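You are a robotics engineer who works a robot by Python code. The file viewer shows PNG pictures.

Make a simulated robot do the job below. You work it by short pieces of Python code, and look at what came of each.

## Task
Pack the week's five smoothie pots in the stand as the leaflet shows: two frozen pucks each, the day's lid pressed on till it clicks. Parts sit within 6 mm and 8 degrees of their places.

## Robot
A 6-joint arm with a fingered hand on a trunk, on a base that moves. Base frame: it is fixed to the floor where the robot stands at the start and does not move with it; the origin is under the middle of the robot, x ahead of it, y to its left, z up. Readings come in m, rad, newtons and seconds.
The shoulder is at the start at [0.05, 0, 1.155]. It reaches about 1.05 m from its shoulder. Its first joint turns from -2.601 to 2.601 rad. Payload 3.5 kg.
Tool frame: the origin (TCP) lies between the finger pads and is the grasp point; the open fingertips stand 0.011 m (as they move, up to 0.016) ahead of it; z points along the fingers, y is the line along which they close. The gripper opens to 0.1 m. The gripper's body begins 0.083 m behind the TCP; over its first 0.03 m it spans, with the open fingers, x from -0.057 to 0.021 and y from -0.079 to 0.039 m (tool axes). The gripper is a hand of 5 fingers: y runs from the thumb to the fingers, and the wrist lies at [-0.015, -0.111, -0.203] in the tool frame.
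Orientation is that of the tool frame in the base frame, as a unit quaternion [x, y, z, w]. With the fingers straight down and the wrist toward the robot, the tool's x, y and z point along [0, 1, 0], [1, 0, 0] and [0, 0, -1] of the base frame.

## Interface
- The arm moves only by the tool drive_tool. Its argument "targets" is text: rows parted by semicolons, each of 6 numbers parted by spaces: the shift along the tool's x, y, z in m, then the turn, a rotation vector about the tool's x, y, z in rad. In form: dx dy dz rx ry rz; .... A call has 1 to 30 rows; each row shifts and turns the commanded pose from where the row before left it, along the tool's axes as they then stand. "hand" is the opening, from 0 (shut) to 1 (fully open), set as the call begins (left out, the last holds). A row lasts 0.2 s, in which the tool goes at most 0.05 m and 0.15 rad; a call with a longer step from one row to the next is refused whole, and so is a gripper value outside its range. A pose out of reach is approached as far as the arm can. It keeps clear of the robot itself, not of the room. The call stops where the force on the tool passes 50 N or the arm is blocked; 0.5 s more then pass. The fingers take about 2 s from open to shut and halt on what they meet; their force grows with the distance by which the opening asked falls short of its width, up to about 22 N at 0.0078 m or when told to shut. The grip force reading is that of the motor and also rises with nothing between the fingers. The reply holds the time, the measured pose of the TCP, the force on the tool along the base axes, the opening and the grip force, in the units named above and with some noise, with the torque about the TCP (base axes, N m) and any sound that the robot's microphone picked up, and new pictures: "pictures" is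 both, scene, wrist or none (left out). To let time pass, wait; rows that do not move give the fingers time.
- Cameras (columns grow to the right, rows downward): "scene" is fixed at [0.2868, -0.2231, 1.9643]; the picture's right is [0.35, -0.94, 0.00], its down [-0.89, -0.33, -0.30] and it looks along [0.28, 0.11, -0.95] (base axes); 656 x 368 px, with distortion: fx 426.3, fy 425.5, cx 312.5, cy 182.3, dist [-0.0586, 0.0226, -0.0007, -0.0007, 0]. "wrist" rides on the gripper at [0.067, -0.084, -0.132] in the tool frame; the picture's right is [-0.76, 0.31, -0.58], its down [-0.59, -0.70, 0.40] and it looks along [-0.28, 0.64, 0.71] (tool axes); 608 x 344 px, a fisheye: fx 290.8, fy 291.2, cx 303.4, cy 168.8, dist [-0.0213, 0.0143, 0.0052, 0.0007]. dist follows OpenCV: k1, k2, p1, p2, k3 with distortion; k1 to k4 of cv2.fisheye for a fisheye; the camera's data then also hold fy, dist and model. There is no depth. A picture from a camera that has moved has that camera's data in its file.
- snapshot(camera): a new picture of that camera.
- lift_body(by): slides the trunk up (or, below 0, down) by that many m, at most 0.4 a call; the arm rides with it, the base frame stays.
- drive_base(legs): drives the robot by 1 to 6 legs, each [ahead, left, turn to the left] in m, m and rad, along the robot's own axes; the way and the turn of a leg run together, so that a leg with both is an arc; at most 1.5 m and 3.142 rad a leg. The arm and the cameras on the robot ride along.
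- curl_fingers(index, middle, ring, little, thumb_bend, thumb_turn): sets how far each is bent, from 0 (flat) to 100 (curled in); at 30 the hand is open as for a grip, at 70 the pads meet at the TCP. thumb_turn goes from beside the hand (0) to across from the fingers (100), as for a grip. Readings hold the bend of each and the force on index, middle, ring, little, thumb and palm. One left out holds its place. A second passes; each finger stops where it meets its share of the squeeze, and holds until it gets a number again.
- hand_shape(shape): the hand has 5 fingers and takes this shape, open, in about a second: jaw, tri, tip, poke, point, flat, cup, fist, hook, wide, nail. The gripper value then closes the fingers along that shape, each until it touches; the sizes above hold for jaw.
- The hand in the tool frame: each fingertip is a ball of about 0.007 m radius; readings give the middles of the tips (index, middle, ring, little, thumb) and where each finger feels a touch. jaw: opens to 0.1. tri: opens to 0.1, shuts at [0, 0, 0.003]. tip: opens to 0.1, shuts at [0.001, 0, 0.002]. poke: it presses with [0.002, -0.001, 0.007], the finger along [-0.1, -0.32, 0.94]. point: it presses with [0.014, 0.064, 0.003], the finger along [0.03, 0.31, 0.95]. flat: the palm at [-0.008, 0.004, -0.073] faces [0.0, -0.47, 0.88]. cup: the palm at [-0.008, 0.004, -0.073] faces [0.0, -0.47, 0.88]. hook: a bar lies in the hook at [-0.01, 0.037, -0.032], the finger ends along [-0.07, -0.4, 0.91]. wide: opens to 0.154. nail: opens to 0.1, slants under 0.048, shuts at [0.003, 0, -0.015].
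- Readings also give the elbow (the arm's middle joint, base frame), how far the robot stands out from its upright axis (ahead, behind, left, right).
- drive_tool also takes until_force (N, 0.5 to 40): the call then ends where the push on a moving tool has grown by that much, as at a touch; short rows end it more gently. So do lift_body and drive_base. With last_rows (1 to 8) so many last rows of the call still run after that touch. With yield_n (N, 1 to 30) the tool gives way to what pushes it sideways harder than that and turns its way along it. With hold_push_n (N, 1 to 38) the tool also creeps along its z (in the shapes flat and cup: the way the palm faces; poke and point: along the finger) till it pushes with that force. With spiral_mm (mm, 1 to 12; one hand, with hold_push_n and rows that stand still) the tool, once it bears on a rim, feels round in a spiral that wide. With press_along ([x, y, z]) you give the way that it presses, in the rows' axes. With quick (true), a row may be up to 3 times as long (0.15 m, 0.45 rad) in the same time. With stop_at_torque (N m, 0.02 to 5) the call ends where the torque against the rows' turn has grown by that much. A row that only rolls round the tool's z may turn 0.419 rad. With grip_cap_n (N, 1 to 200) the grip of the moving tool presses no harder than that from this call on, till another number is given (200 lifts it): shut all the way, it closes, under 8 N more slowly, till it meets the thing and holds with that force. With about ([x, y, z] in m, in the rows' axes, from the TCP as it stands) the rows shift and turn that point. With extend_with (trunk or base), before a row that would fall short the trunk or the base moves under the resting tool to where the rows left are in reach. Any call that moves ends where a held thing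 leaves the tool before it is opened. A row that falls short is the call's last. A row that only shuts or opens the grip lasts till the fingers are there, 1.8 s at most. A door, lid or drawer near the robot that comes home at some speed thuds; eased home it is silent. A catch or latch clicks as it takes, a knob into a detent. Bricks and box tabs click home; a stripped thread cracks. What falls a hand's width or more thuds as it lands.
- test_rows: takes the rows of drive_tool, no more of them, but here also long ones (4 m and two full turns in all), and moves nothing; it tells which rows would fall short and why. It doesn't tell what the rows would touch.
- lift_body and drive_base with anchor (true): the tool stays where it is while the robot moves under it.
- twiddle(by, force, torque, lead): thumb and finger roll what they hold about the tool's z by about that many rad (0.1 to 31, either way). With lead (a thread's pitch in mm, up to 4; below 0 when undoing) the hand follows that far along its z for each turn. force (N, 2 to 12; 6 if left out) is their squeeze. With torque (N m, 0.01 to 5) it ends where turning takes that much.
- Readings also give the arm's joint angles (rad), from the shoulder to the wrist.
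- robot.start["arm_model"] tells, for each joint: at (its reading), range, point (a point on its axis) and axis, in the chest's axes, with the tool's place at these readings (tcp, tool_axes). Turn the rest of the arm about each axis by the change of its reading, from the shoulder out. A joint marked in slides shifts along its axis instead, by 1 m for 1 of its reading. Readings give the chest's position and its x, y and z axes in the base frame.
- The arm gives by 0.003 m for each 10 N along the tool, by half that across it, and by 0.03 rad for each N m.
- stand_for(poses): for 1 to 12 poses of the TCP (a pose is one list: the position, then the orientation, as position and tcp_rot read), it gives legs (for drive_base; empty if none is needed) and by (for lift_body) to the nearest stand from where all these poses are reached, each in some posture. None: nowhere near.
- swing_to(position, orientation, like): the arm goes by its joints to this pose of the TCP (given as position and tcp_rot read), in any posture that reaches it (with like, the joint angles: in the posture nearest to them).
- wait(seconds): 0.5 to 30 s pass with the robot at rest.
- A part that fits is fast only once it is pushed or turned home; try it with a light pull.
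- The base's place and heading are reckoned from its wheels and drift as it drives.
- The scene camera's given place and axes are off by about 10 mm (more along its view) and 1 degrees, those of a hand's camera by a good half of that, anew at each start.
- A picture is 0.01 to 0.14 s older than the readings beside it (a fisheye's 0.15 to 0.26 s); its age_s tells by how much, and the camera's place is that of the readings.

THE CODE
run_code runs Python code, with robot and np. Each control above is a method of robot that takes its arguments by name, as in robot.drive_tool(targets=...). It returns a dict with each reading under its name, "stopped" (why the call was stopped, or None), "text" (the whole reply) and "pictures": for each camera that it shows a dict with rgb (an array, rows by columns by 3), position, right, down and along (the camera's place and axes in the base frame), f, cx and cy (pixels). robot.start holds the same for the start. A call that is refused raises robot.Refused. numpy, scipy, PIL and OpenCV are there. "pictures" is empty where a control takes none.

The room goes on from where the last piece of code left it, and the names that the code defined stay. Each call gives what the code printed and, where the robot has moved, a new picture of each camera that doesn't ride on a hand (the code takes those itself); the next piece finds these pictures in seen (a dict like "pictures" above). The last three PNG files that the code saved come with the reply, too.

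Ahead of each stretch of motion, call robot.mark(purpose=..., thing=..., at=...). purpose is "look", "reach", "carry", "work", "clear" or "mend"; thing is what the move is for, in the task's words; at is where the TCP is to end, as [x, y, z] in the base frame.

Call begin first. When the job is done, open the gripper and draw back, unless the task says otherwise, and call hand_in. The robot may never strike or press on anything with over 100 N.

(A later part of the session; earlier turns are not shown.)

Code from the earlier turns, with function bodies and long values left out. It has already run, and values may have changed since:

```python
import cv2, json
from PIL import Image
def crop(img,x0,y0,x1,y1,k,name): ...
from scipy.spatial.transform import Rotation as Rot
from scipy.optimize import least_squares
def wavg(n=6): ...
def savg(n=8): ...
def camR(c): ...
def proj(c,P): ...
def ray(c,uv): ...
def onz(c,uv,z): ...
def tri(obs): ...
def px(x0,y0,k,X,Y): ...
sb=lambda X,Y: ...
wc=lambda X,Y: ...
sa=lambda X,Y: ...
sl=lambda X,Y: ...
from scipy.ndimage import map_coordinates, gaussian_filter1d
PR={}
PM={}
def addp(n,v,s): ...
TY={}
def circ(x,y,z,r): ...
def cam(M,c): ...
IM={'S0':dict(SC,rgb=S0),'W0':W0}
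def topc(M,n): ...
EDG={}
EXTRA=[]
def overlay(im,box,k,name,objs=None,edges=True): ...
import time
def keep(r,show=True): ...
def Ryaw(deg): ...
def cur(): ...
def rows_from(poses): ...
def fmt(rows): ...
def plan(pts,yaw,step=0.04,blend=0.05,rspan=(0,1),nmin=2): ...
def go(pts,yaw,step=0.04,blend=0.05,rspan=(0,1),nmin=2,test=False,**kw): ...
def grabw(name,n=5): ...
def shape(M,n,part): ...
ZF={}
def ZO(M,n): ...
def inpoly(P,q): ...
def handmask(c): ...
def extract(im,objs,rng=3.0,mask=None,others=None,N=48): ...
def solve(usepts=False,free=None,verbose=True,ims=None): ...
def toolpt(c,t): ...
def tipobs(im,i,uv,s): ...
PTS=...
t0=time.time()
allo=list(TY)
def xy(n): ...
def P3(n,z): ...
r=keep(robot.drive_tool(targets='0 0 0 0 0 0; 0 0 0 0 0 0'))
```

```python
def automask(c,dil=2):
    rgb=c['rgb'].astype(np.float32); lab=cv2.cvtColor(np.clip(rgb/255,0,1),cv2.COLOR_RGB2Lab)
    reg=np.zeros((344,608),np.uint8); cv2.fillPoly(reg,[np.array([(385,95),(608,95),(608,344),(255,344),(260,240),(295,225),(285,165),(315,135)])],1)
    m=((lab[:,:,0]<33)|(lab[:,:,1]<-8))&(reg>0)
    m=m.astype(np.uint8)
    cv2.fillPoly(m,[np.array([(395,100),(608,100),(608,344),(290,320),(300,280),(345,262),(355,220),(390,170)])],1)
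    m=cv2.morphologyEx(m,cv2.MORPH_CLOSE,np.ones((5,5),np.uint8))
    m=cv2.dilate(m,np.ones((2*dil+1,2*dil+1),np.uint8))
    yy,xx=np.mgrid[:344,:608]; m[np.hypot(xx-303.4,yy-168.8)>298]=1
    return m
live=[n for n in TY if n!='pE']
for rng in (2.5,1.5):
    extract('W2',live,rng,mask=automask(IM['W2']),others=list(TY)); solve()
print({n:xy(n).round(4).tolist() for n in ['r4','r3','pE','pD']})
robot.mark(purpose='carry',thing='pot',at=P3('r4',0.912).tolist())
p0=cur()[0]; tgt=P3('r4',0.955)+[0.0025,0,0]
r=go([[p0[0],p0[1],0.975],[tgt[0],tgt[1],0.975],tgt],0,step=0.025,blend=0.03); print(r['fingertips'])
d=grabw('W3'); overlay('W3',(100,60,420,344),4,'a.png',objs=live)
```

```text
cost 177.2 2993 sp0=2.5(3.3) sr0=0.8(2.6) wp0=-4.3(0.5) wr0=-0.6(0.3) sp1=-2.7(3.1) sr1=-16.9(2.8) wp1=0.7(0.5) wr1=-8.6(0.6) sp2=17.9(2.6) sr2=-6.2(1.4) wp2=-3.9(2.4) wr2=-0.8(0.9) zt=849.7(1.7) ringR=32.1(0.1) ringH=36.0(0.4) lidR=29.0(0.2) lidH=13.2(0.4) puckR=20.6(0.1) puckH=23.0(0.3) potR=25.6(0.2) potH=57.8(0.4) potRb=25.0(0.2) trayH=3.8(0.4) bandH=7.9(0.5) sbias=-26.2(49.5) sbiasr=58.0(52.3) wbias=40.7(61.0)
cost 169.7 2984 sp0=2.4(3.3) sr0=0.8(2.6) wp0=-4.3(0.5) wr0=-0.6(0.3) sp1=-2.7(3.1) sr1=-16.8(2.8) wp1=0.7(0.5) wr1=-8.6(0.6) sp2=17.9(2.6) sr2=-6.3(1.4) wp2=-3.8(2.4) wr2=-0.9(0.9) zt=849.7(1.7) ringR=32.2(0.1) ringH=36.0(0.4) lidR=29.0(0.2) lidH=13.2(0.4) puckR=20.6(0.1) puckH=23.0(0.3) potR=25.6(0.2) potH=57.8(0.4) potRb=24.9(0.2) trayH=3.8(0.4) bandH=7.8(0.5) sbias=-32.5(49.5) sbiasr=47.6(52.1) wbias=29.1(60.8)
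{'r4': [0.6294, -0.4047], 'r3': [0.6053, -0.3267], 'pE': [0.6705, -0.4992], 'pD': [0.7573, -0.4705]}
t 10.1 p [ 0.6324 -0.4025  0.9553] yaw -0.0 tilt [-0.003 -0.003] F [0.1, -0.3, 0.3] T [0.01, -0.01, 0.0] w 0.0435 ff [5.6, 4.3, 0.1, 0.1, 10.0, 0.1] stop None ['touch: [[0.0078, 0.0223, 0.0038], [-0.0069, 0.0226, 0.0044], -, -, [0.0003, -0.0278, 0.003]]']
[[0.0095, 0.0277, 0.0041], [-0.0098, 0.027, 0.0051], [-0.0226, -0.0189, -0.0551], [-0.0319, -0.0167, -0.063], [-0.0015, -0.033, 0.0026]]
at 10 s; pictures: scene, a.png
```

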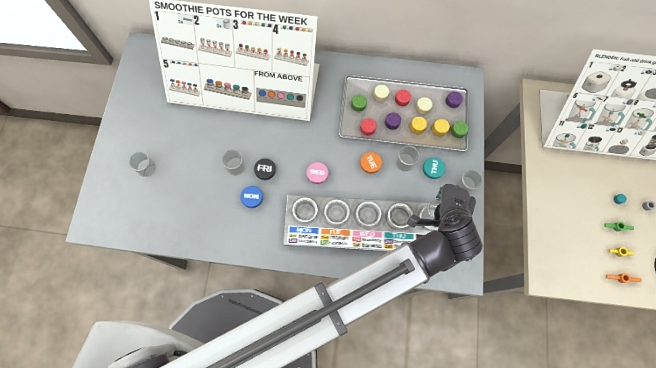

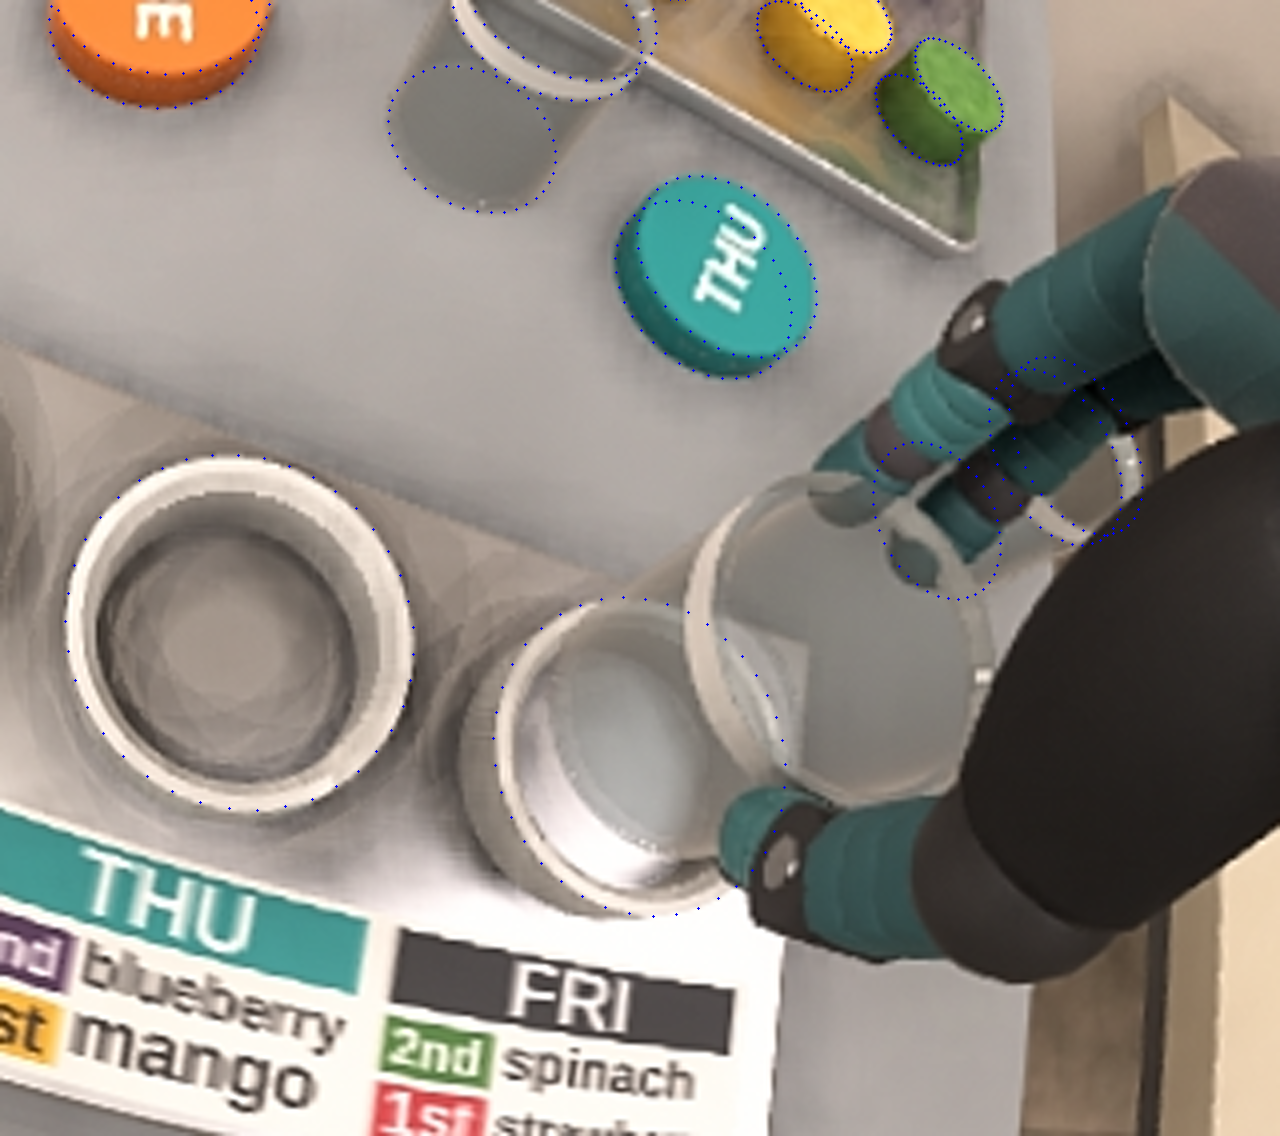

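```python
def shape(M,n,part):
    t=TY[n]; z=M[n+'z'] if n+'z' in M else M['zt']+ZO(M,n)
    if t=='ring': L=circ(0,0,M['ringH'],M['ringR'])
    elif t=='lid': L=np.r_[circ(0,0,M['lidH'],M['lidR']),circ(0,0,0,M['lidR'])]
    elif t=='puck': L=np.r_[circ(0,0,M['puckH'],M['puckR']),circ(0,0,0,M['puckR'])]
    elif part=='rim': L=np.r_[circ(0,0,M['potH'],M['potR']),circ(0,0,M['potH']-M['bandH'],M['potR'])]
    else: L=circ(0,0,0,M['potRb'])
    if n+'a' in M: L=L@Rot.from_rotvec([-M[n+'b'],M[n+'a'],0]).as_matrix().T   # a,b: lean of the axis toward +x,+y
    return L+[M[n+'x'],M[n+'y'],z]
def drop(n):
    TY.pop(n,None); ZF.pop(n,None)
    for s in 'xyzab': PM.pop(n+s,None); PR.pop(n+s,None)
    for k in [k for k in EDG if k[1]==n]: EDG.pop(k)
def held(im,t,tool,name='a.png',mask=None,rngs=(4,2.5,1.5),st=0.04,box=(200,130,380,310)):
    # fit a held thing; tool = guess of its bottom centre in the tool frame; returns world bottom centre, lean
    n='FRIh' if t=='blacklid' else 'hh'; t='lid' if t=='blacklid' else t
    c=IM[im]; c0=dict(c); sv=c.get('stand'); c['stand']=None
    drop(n); TY[n]=t; P=toolpt(c,tool)
    addp(n+'x',P[0],.004); addp(n+'y',P[1],.004); addp(n+'z',P[2],.002); addp(n+'a',0,st); addp(n+'b',0,st)
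    m=automask(c) if mask is None else mask
    for rng in rngs:
        extract(im,[n],rng,mask=m,N=72); SD=solve(free=[n+s for s in 'xyzab'],verbose=False,ims=[im])
    overlay(im,box,6,name,objs=[n])
    B=np.array([PM[n+s] for s in 'xyz']); lean=np.array([PM[n+'a'],PM[n+'b']]); r=c['read']
    Bt=Rot.from_quat(r['tcp_rot']).inv().apply(B-np.array(r['position']))
    print('held bottom',B,'tool',Bt,'lean deg',np.degrees(lean).round(1),'sd',np.array([SD[n+s] for s in 'xyzab']))
    drop(n); c['stand']=sv
    return B,lean,Bt
B,lean,Bt=held('W3','pot',[0,-0.0025,0.0525])
print('ring',xy('r4'))
def circov(im,box,k,name,cs):
    c=IM[im]; C=cam(PM,c); x0,y0,x1,y1=box
    o=cv2.resize(np.clip(c['rgb'][y0:y1,x0:x1],0,255).astype(np.uint8),None,fx=k,fy=k,interpolation=cv2.INTER_CUBIC)
    for cc in cs:
        for q in ((proj(C,circ(*cc))-[x0,y0]+.5)*k-.5)[::2]: cv2.circle(o,(int(round(q[0])),int(round(q[1]))),1,(255,0,0),-1)
    Image.fromarray(o).save(name)
circov('W2',(60,120,200,270),7,'b.png',[(*xy('r4'),0.8797,0.0265),(*xy('r4'),0.860,0.0265)])
```

```text
held bottom [ 0.631  -0.4001  0.9027] tool [ 0.0026 -0.0013  0.0526] lean deg [-1.5 -2.5] sd [0.0003 0.0003 0.0007 0.0073 0.0057]
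ring [ 0.6294 -0.4047]
at 10 s; pictures: a.png, b.png
```

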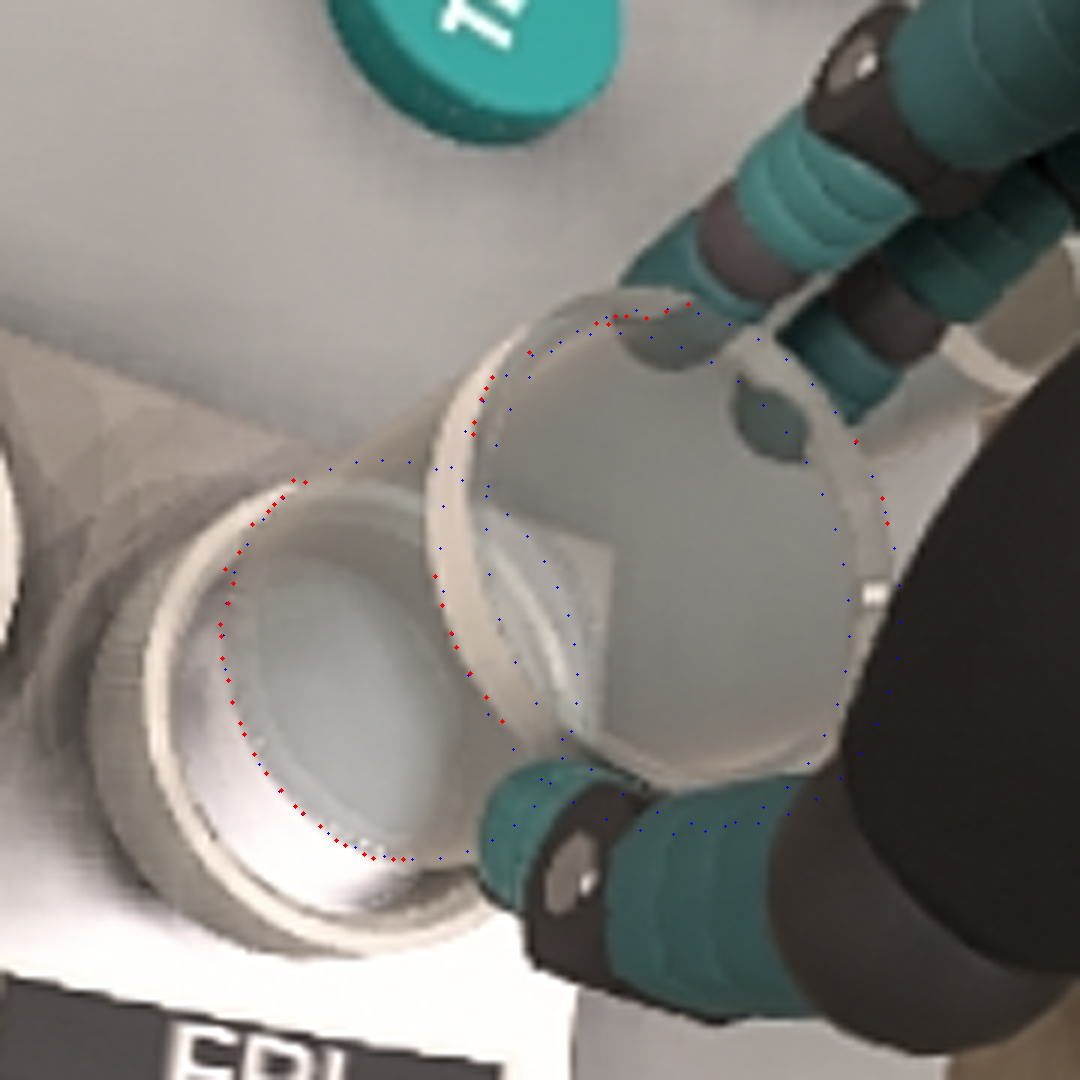

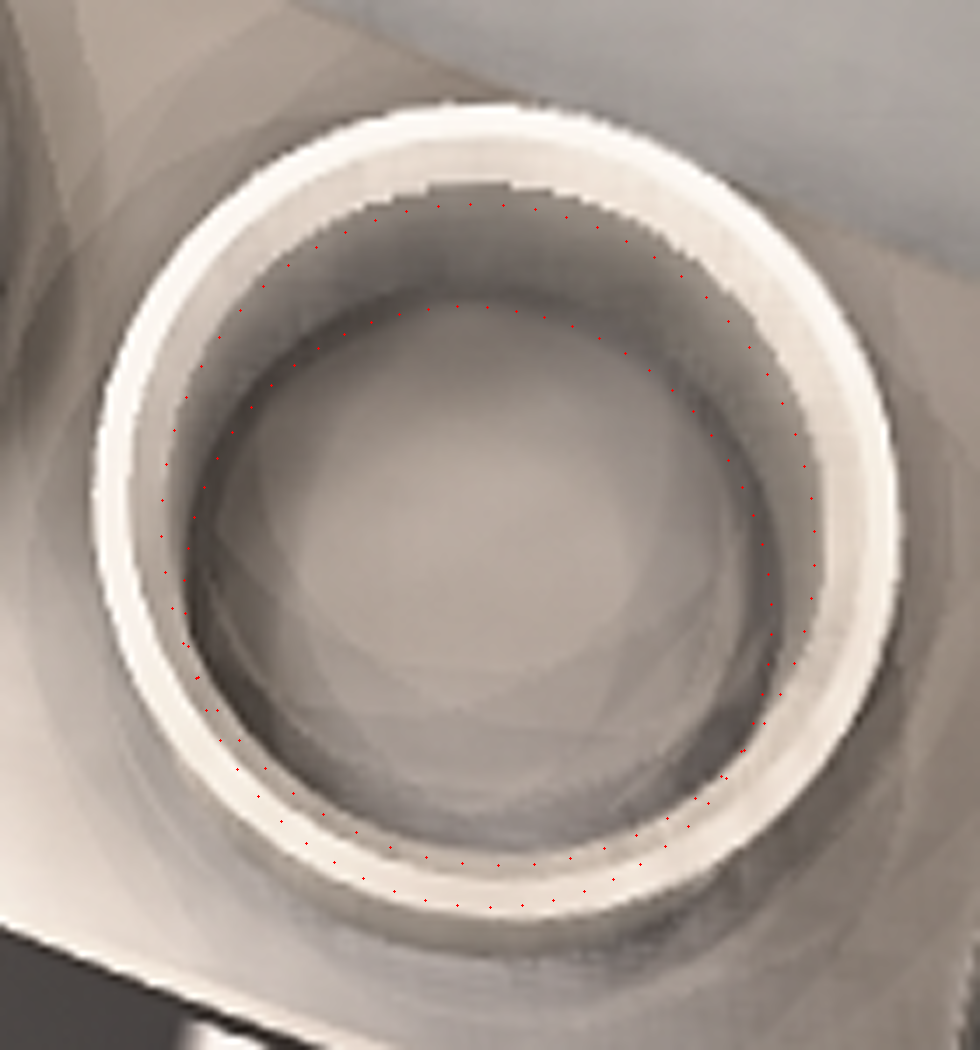

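```python
B,lean,Bt=held('W3','pot',[0.002,0.0005,0.0526],rngs=(2.5,2,1.5))
B2,lean2,Bt2=held('W2','pot',[0.002,0.0005,0.0526],name='b.png',rngs=(2.5,2,1.5))
```

```text
held bottom [ 0.6307 -0.4002  0.903 ] tool [ 0.0025 -0.0015  0.0523] lean deg [ 0.5 -0.1] sd [0.0003 0.0003 0.0007 0.0058 0.0047]
held bottom [ 0.6704 -0.499   0.8483] tool [0.0021 0.0005 0.054 ] lean deg [0.5 1.1] sd [0.0004 0.0003 0.0007 0.0062 0.0048]
at 10 s; pictures: a.png, b.png
```

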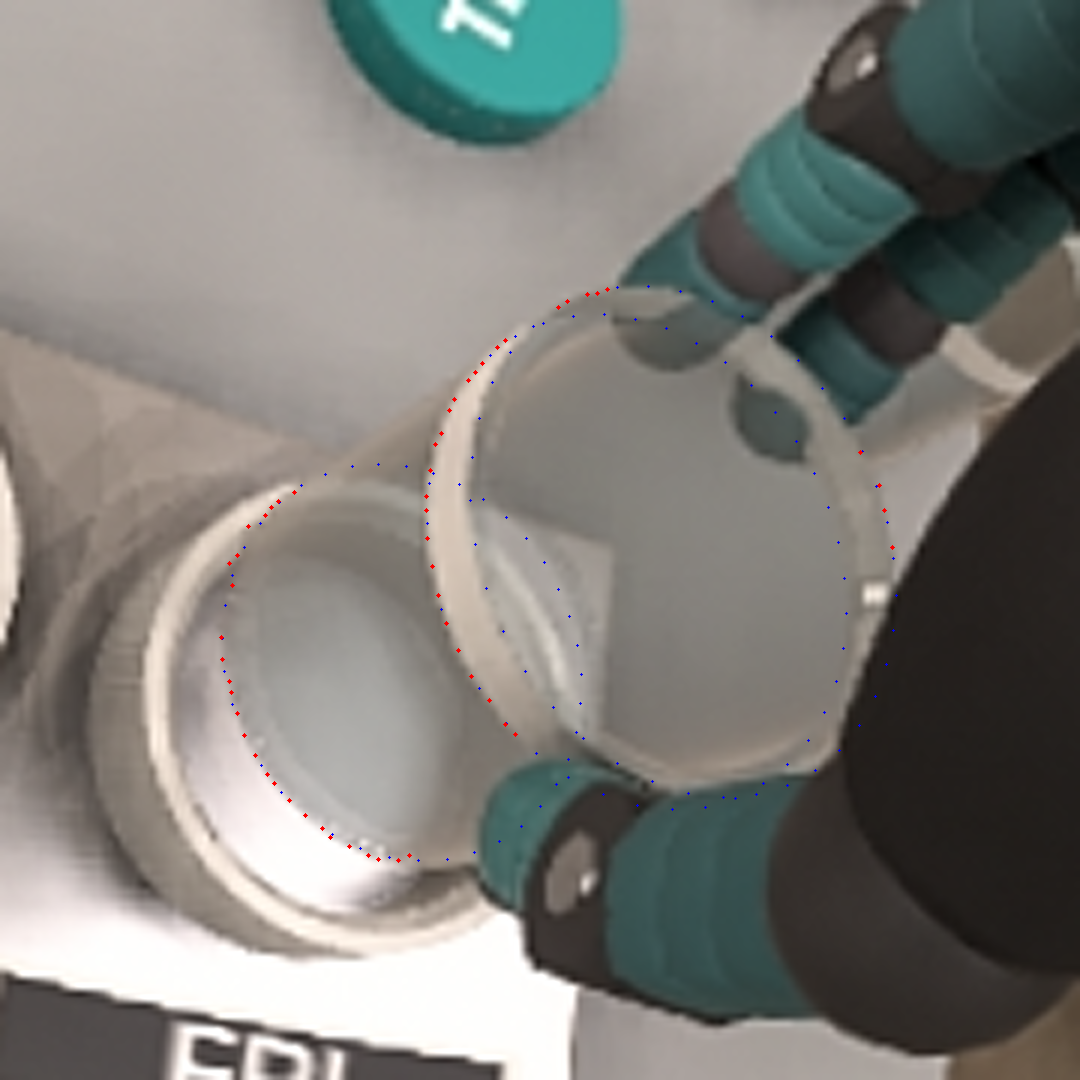

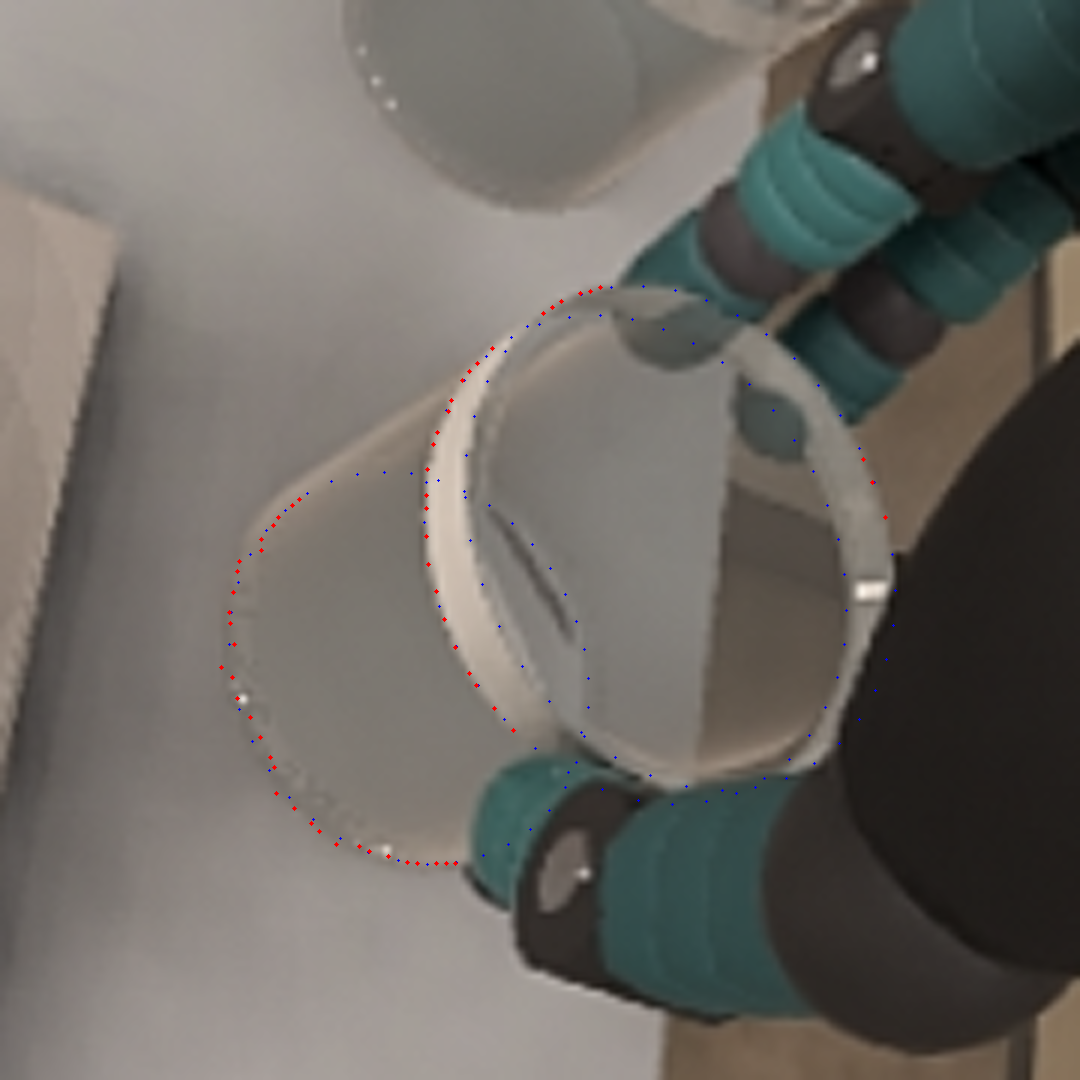

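```python
p0=cur()[0]; off=np.array([0.6312,-0.4001])-p0[:2]; t=xy('r4')-off
print(t)
r=go([[t[0],t[1],0.943],[t[0],t[1],0.908]],0,step=0.005,blend=0.005,until_force=3); print(r['fingertips'])
d=grabw('W4'); overlay('W4',(100,60,420,344),4,'a.png',objs=live)
```

```text
[ 0.6306 -0.4071]
t 12.8 p [ 0.6296 -0.4074  0.9175] yaw -0.0 tilt [-0.003 -0.003] F [-0.2, -0.6, 1.4] T [-0.01, -0.01, 0.0] w 0.0427 ff [5.7, 4.2, 0.0, 0.0, 9.6, 0.0] stop stopped in row 11: the force on the tool changed by as much as was asked; the commanded pose now lies on the row's line, as far along as the tool got ['touch: [[0.0082, 0.023, 0.0038], [-0.0065, 0.0218, 0.0046], -, -, [0.0014, -0.0285, 0.0025]]', "stopped in row 11: the force on the tool changed by as much as was asked; the commanded pose now lies on the row's line, as far along as the tool got"]
[[0.0092, 0.0268, 0.0039], [-0.0076, 0.0278, 0.0048], [-0.0226, -0.0189, -0.0551], [-0.0319, -0.0167, -0.063], [-0.0002, -0.0332, 0.0031]]
at 13 s; pictures: scene, a.png
```

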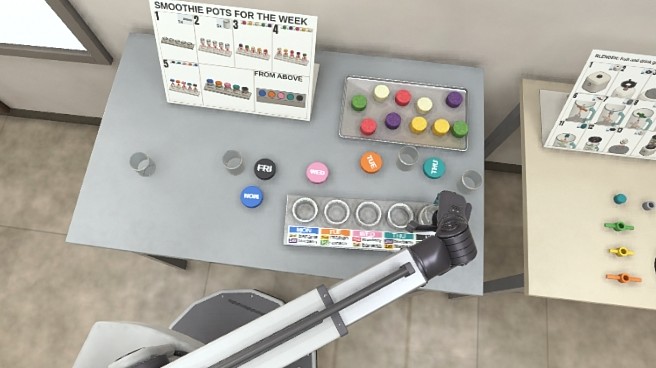

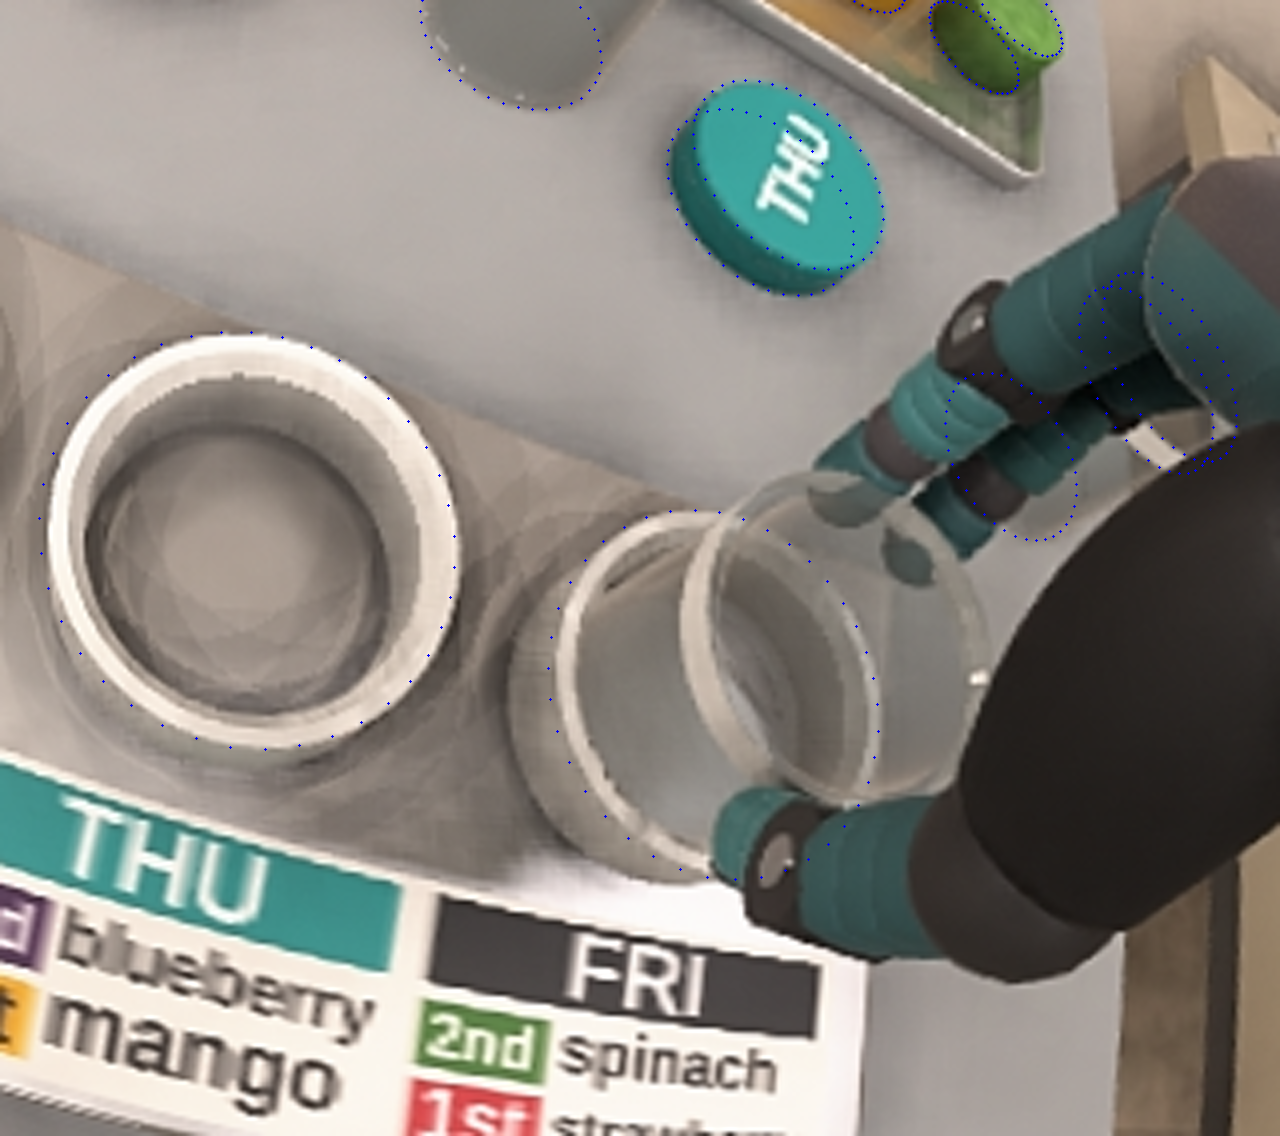

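```python
circov('W4',(100,130,230,260),7,'b.png',[(*xy('r3'),0.882,0.0265),(*xy('r3'),0.865,0.0265)])
Z6=np.zeros(6)
def release_go(pts,yaw,hand,pre=1,**kw):
    pk={k:kw.pop(k) for k in ('step','blend','rspan') if k in kw}
    rows=[Z6]*pre+rows_from(plan(pts,yaw,**pk))
    return keep(robot.drive_tool(targets=fmt(rows),hand=hand,**kw))
def shut(cap,n=3):
    r=keep(robot.drive_tool(targets=fmt([Z6]*n),hand=0,grip_cap_n=cap)); print('  grip',r['gripper_force'],r['fingertips'][0],r['fingertips'][1],r['fingertips'][4]); return r
p0=cur()[0]
robot.mark(purpose='clear',thing='pot',at=[p0[0],p0[1],0.96])
keep(robot.drive_tool(targets=fmt([Z6]),hand=0.72))
robot.mark(purpose='reach',thing='pot',at=P3('pD',0.902).tolist())
go([[p0[0],p0[1],0.975],P3('pD',0.975),P3('pD',0.902)],0,step=0.03,blend=0.035)
d=grabw('W5'); overlay('W5',(100,60,420,344),4,'a.png',objs=live)
```

```text
t 14.9 p [ 0.6297 -0.4074  0.9171] yaw -0.0 tilt [-0.003 -0.003] F [0.8, 0.5, 0.9] T [-0.03, -0.01, 0.04] w 0.0728 ff [0.0, 0.1, 0.0, 0.0, 0.1, 0.0] stop None ['mean force: [0.01, -0.08, 0.52]']
t 17.4 p [ 0.7575 -0.4714  0.901 ] yaw -0.0 tilt [0.003 0.003] F [0.8, 0.2, -0.2] T [0.02, 0.02, -0.04] w 0.0728 ff [0.1, 0.1, 0.0, 0.1, 0.1, 0.1] stop None []
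at 17 s; pictures: scene, b.png, a.png
```

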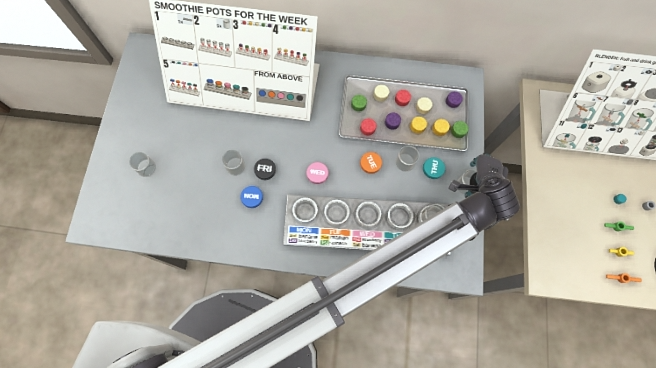

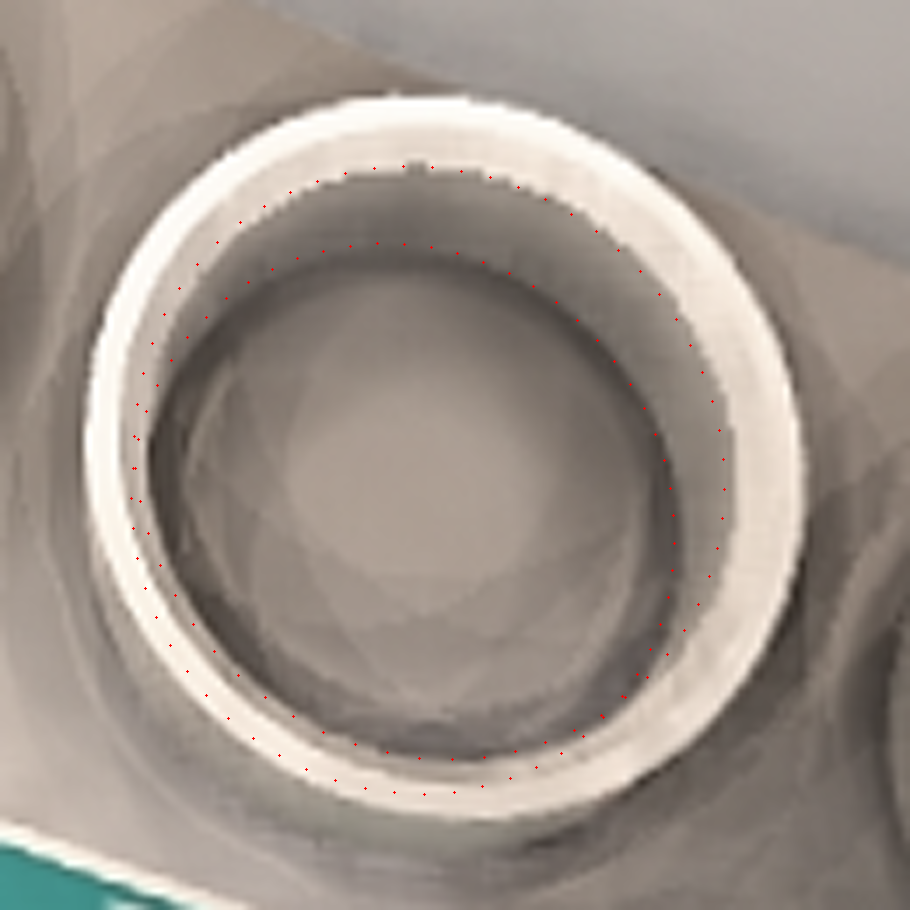

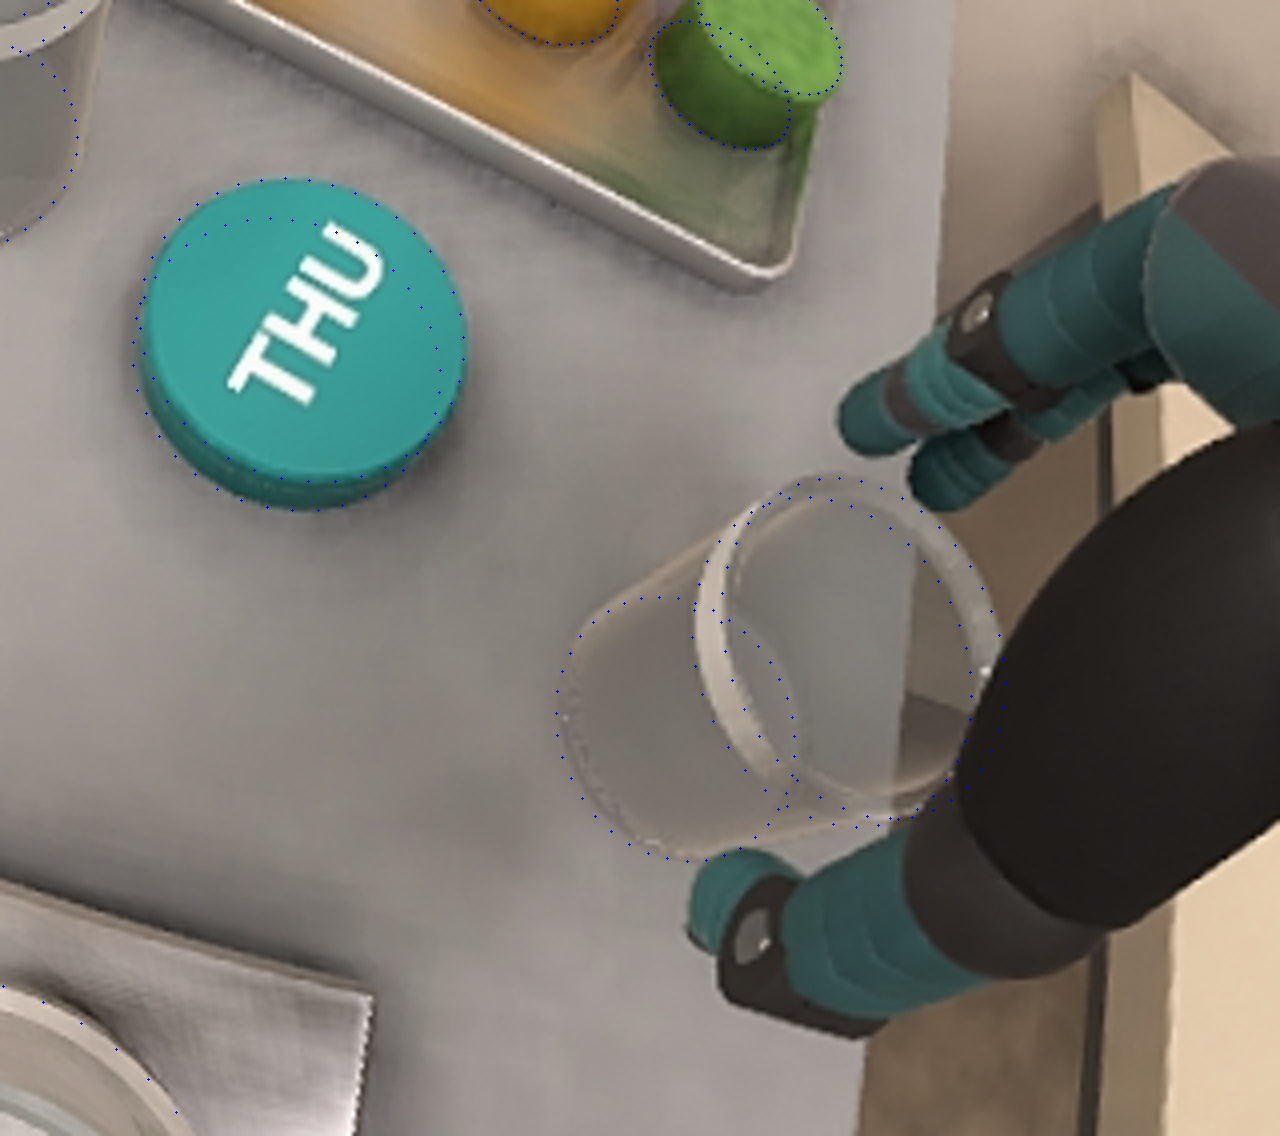

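```python
shut(9)
live=[n for n in live if n!='pD']
robot.mark(purpose='carry',thing='pot',at=P3('r3',0.915).tolist())
p0=cur()[0]; tgt=P3('r3',0.952)+[0.001,-0.001,0]
go([[p0[0],p0[1],0.995],[tgt[0],tgt[1],0.995],tgt],0,step=0.035,blend=0.035)
d=grabw('W6'); overlay('W6',(0,0,420,344),3,'b.png',objs=live)
B,lean,Bt=held('W6','pot',[0.001,0.0,0.052],rngs=(2.5,2,1.5)); print(xy('r3'))
```

```text
t 19.3 p [ 0.758  -0.4714  0.9008] yaw -0.0 tilt [0.003 0.003] F [0.9, -0.4, 0.7] T [0.0, 0.02, -0.03] w 0.0454 ff [4.3, 4.0, 0.1, 0.0, 8.1, 0.0] stop None ['mean force: [-0.05, -0.05, 0.28]', 'touch: [[0.0068, 0.023, 0.0043], [-0.0064, 0.0231, 0.0035], -, -, [0.0002, -0.0271, 0.0026]]']
  grip 9.4 [0.0096, 0.0278, 0.0037] [-0.0087, 0.0285, 0.0045] [0.0001, -0.0327, 0.003]
t 21.9 p [ 0.6084 -0.326   0.9513] yaw 0.0 tilt [0.003 0.   ] F [0.3, 0.0, -1.0] T [0.02, -0.03, -0.02] w 0.0435 ff [4.9, 5.0, 0.1, 0.1, 9.7, 0.0] stop None ['touch: [[0.0075, 0.0217, 0.0043], [-0.007, 0.0218, 0.0032], -, -, [-0.0001, -0.0274, 0.0031]]']
held bottom [ 0.6076 -0.3264  0.9011] tool [-0.0004 -0.0009  0.0502] lean deg [-0.2  0.7] sd [0.0003 0.0003 0.0008 0.0061 0.0051]
[ 0.6053 -0.3267]
at 22 s; pictures: scene, b.png, a.png
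```

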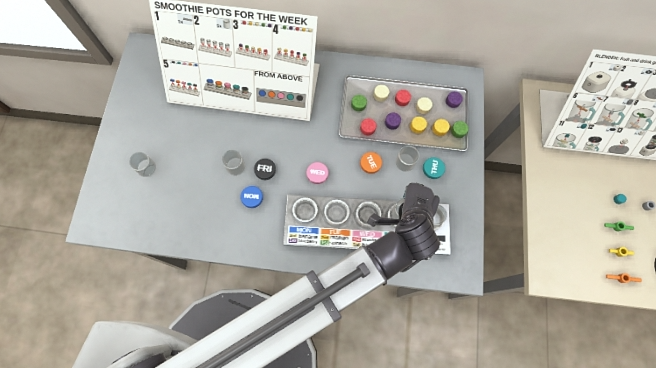

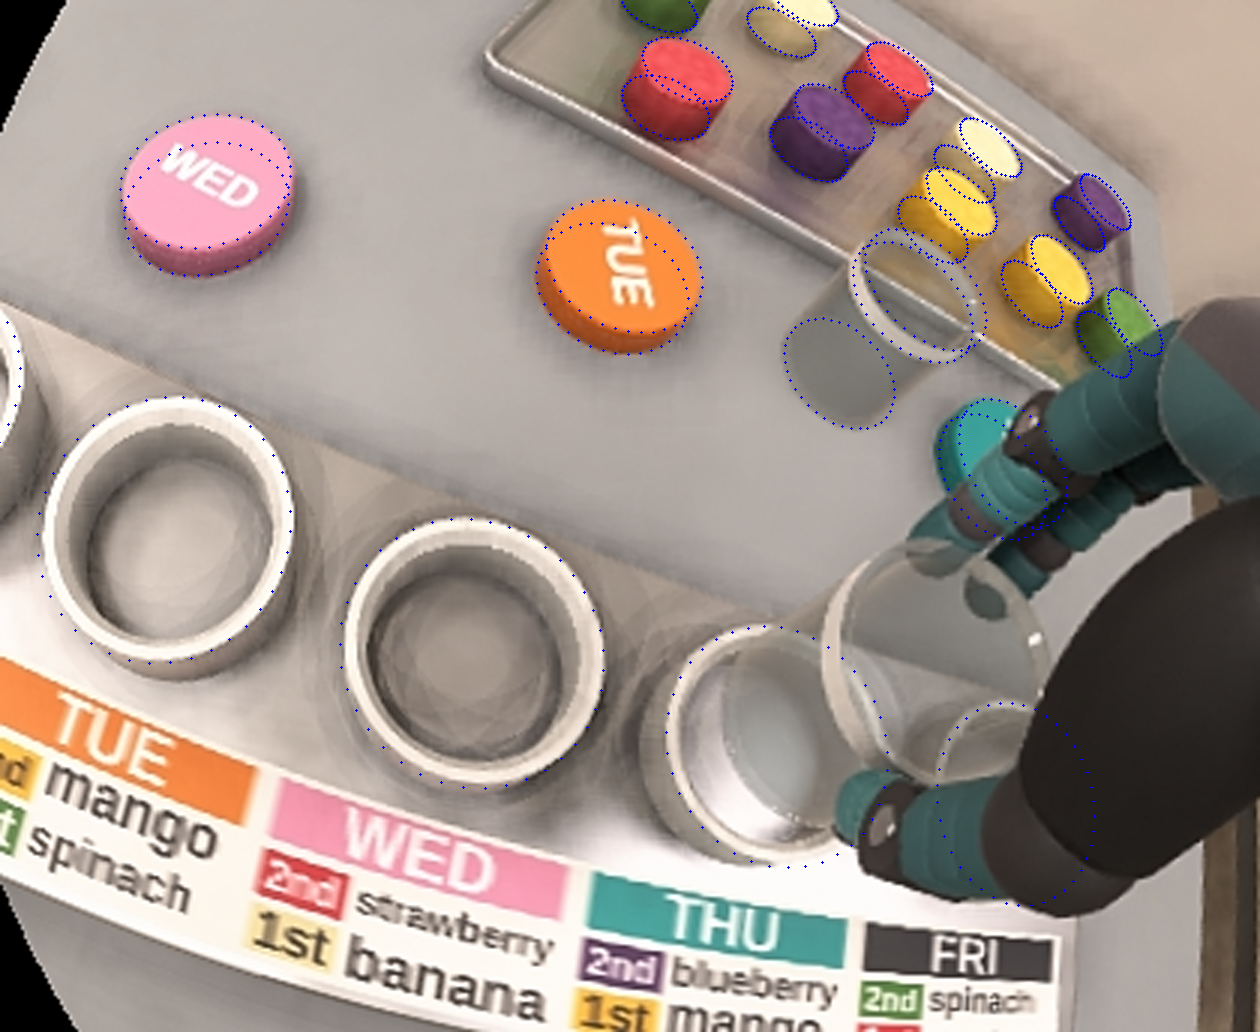

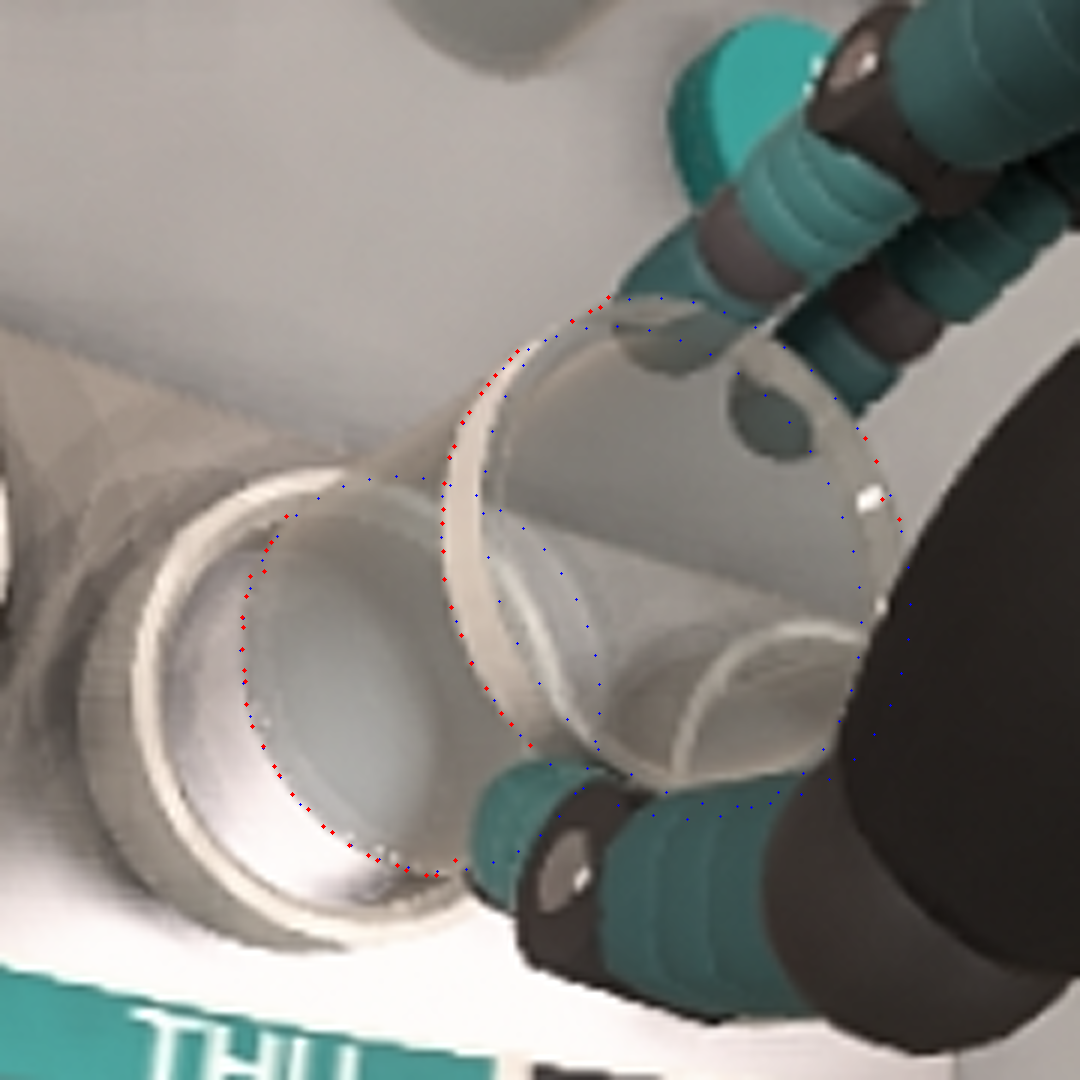

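```python
def seat_pot(ring,B,yaw):
    p0=cur()[0]; t=xy(ring)-(B[:2]-p0[:2]); zf=0.864+(p0[2]-B[2])
    r=go([[t[0],t[1],p0[2]-0.010],[t[0],t[1],zf-0.006]],yaw,step=0.005,blend=0.005,until_force=3)
    print('  bottom z',r['position'][2]-(p0[2]-B[2])); return r,r['position'][2]-(p0[2]-B[2])
def let_go(thing,hand,z):
    p0=cur()[0]; robot.mark(purpose='clear',thing=thing,at=[p0[0],p0[1],z])
    return keep(robot.drive_tool(targets=fmt([Z6]),hand=hand))
r,zb=seat_pot('r3',B,0)
assert zb<0.868
let_go('pot',0.72,0.96); p0=cur()[0]
robot.mark(purpose='reach',thing='pot',at=P3('pC',0.902).tolist())
go([[p0[0],p0[1],0.975],P3('pC',0.975),P3('pC',0.902)],15,step=0.03,blend=0.035,rspan=(0.15,0.85))
d=grabw('W7'); overlay('W7',(0,0,420,344),3,'a.png',objs=live)
```

```text
t 24.6 p [ 0.6061 -0.3268  0.9147] yaw 0.1 tilt [-0.003 -0.   ] F [0.6, 0.2, 1.0] T [0.0, -0.03, 0.0] w 0.0438 ff [5.4, 5.5, 0.0, 0.0, 10.5, 0.0] stop stopped in row 11: the force on the tool changed by as much as was asked; the commanded pose now lies on the row's line, as far along as the tool got ['touch: [[0.0072, 0.0233, 0.0042], [-0.0071, 0.0226, 0.0043], -, -, [0.0009, -0.0285, 0.0031]]', "stopped in row 11: the force on the tool changed by as much as was asked; the commanded pose now lies on the row's line, as far along as the tool got"]
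  bottom z 0.8644654322926362
t 26.2 p [ 0.6043 -0.3276  0.9168] yaw 0.1 tilt [-0.003 -0.   ] F [-0.2, -0.4, 0.0] T [0.03, 0.02, -0.03] w 0.072 ff [0.1, 0.0, 0.0, 0.1, 0.0, 0.1] stop None ['mean force: [0.05, 0.14, 0.0]']
t 28.9 p [ 0.7628 -0.2961  0.9008] yaw 14.6 tilt [-0.003 -0.   ] F [0.5, -0.3, -0.4] T [-0.01, 0.0, 0.01] w 0.0721 ff [0.1, 0.0, 0.1, 0.0, 0.0, 0.1] stop None []
at 29 s; pictures: scene, a.png
```

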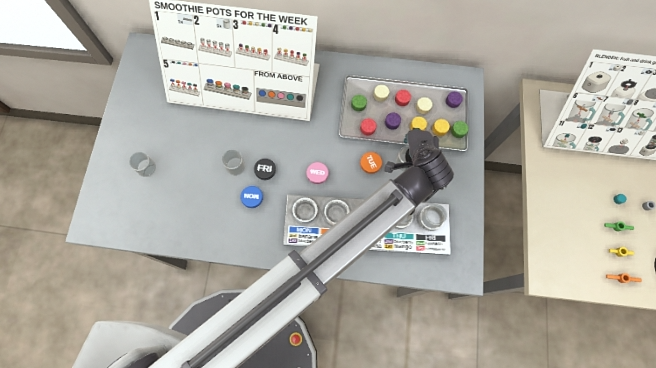

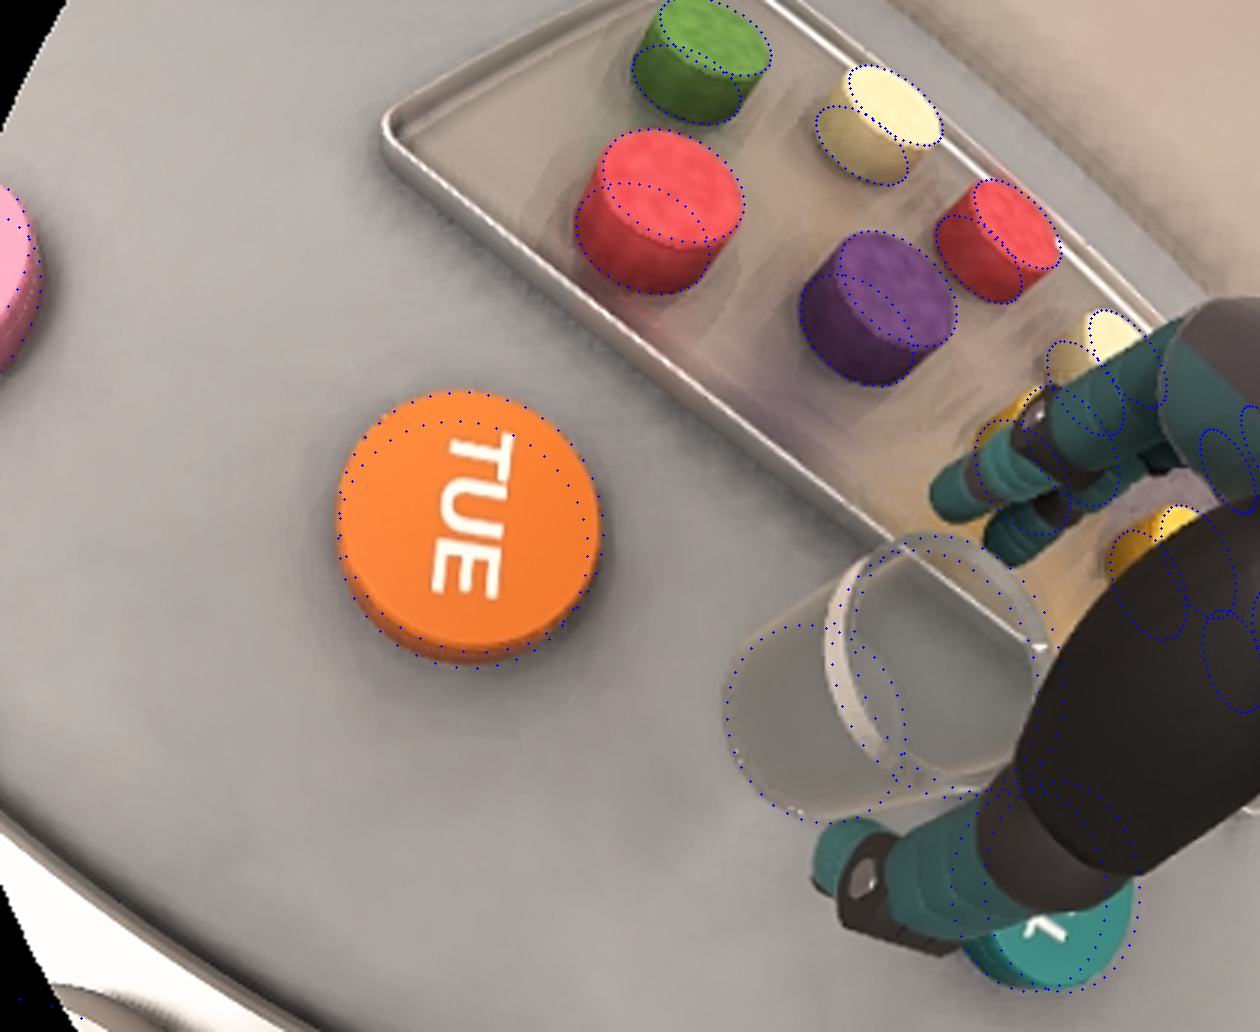

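```python
shut(9)
live=[n for n in live if n!='pC']
robot.mark(purpose='carry',thing='pot',at=P3('r2',0.915).tolist())
p0=cur()[0]; tgt=P3('r2',0.952)
go([[p0[0],p0[1],0.985],[tgt[0],tgt[1],0.985],tgt],15,step=0.035,blend=0.035)
d=grabw('W8'); overlay('W8',(0,0,420,344),3,'b.png',objs=live)
B,lean,Bt=held('W8','pot',[0.0,-0.0005,0.0515],rngs=(2.5,2,1.5)); print(xy('r2'))
```

```text
t 31.0 p [ 0.7628 -0.2962  0.901 ] yaw 14.5 tilt [-0.003 -0.   ] F [0.2, 0.3, 1.2] T [0.0, -0.04, -0.01] w 0.0458 ff [3.1, 2.2, 0.0, 0.0, 5.4, 0.1] stop None ['mean force: [0.03, 0.16, 0.17]', 'touch: [[0.0065, 0.0233, 0.0044], [-0.0075, 0.0228, 0.0043], -, -, [-0.0002, -0.0281, 0.0035]]']
  grip 9.2 [0.0093, 0.0284, 0.0039] [-0.0088, 0.0281, 0.0037] [0.0004, -0.034, 0.0027]
t 33.4 p [ 0.579  -0.2481  0.9516] yaw 15.3 tilt [0. 0.] F [0.5, 0.1, -0.5] T [-0.01, -0.01, -0.01] w 0.0451 ff [5.0, 4.3, 0.0, 0.0, 9.1, 0.0] stop None ['touch: [[0.0067, 0.023, 0.0034], [-0.007, 0.0236, 0.0031], -, -, [-0.0003, -0.0286, 0.0031]]']
held bottom [ 0.5784 -0.2481  0.9007] tool [ 0.0002 -0.0005  0.0509] lean deg [ 0.2 -0.8] sd [0.0004 0.0003 0.0007 0.0057 0.005 ]
[ 0.5806 -0.2485]
at 33 s; pictures: scene, b.png, a.png
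```

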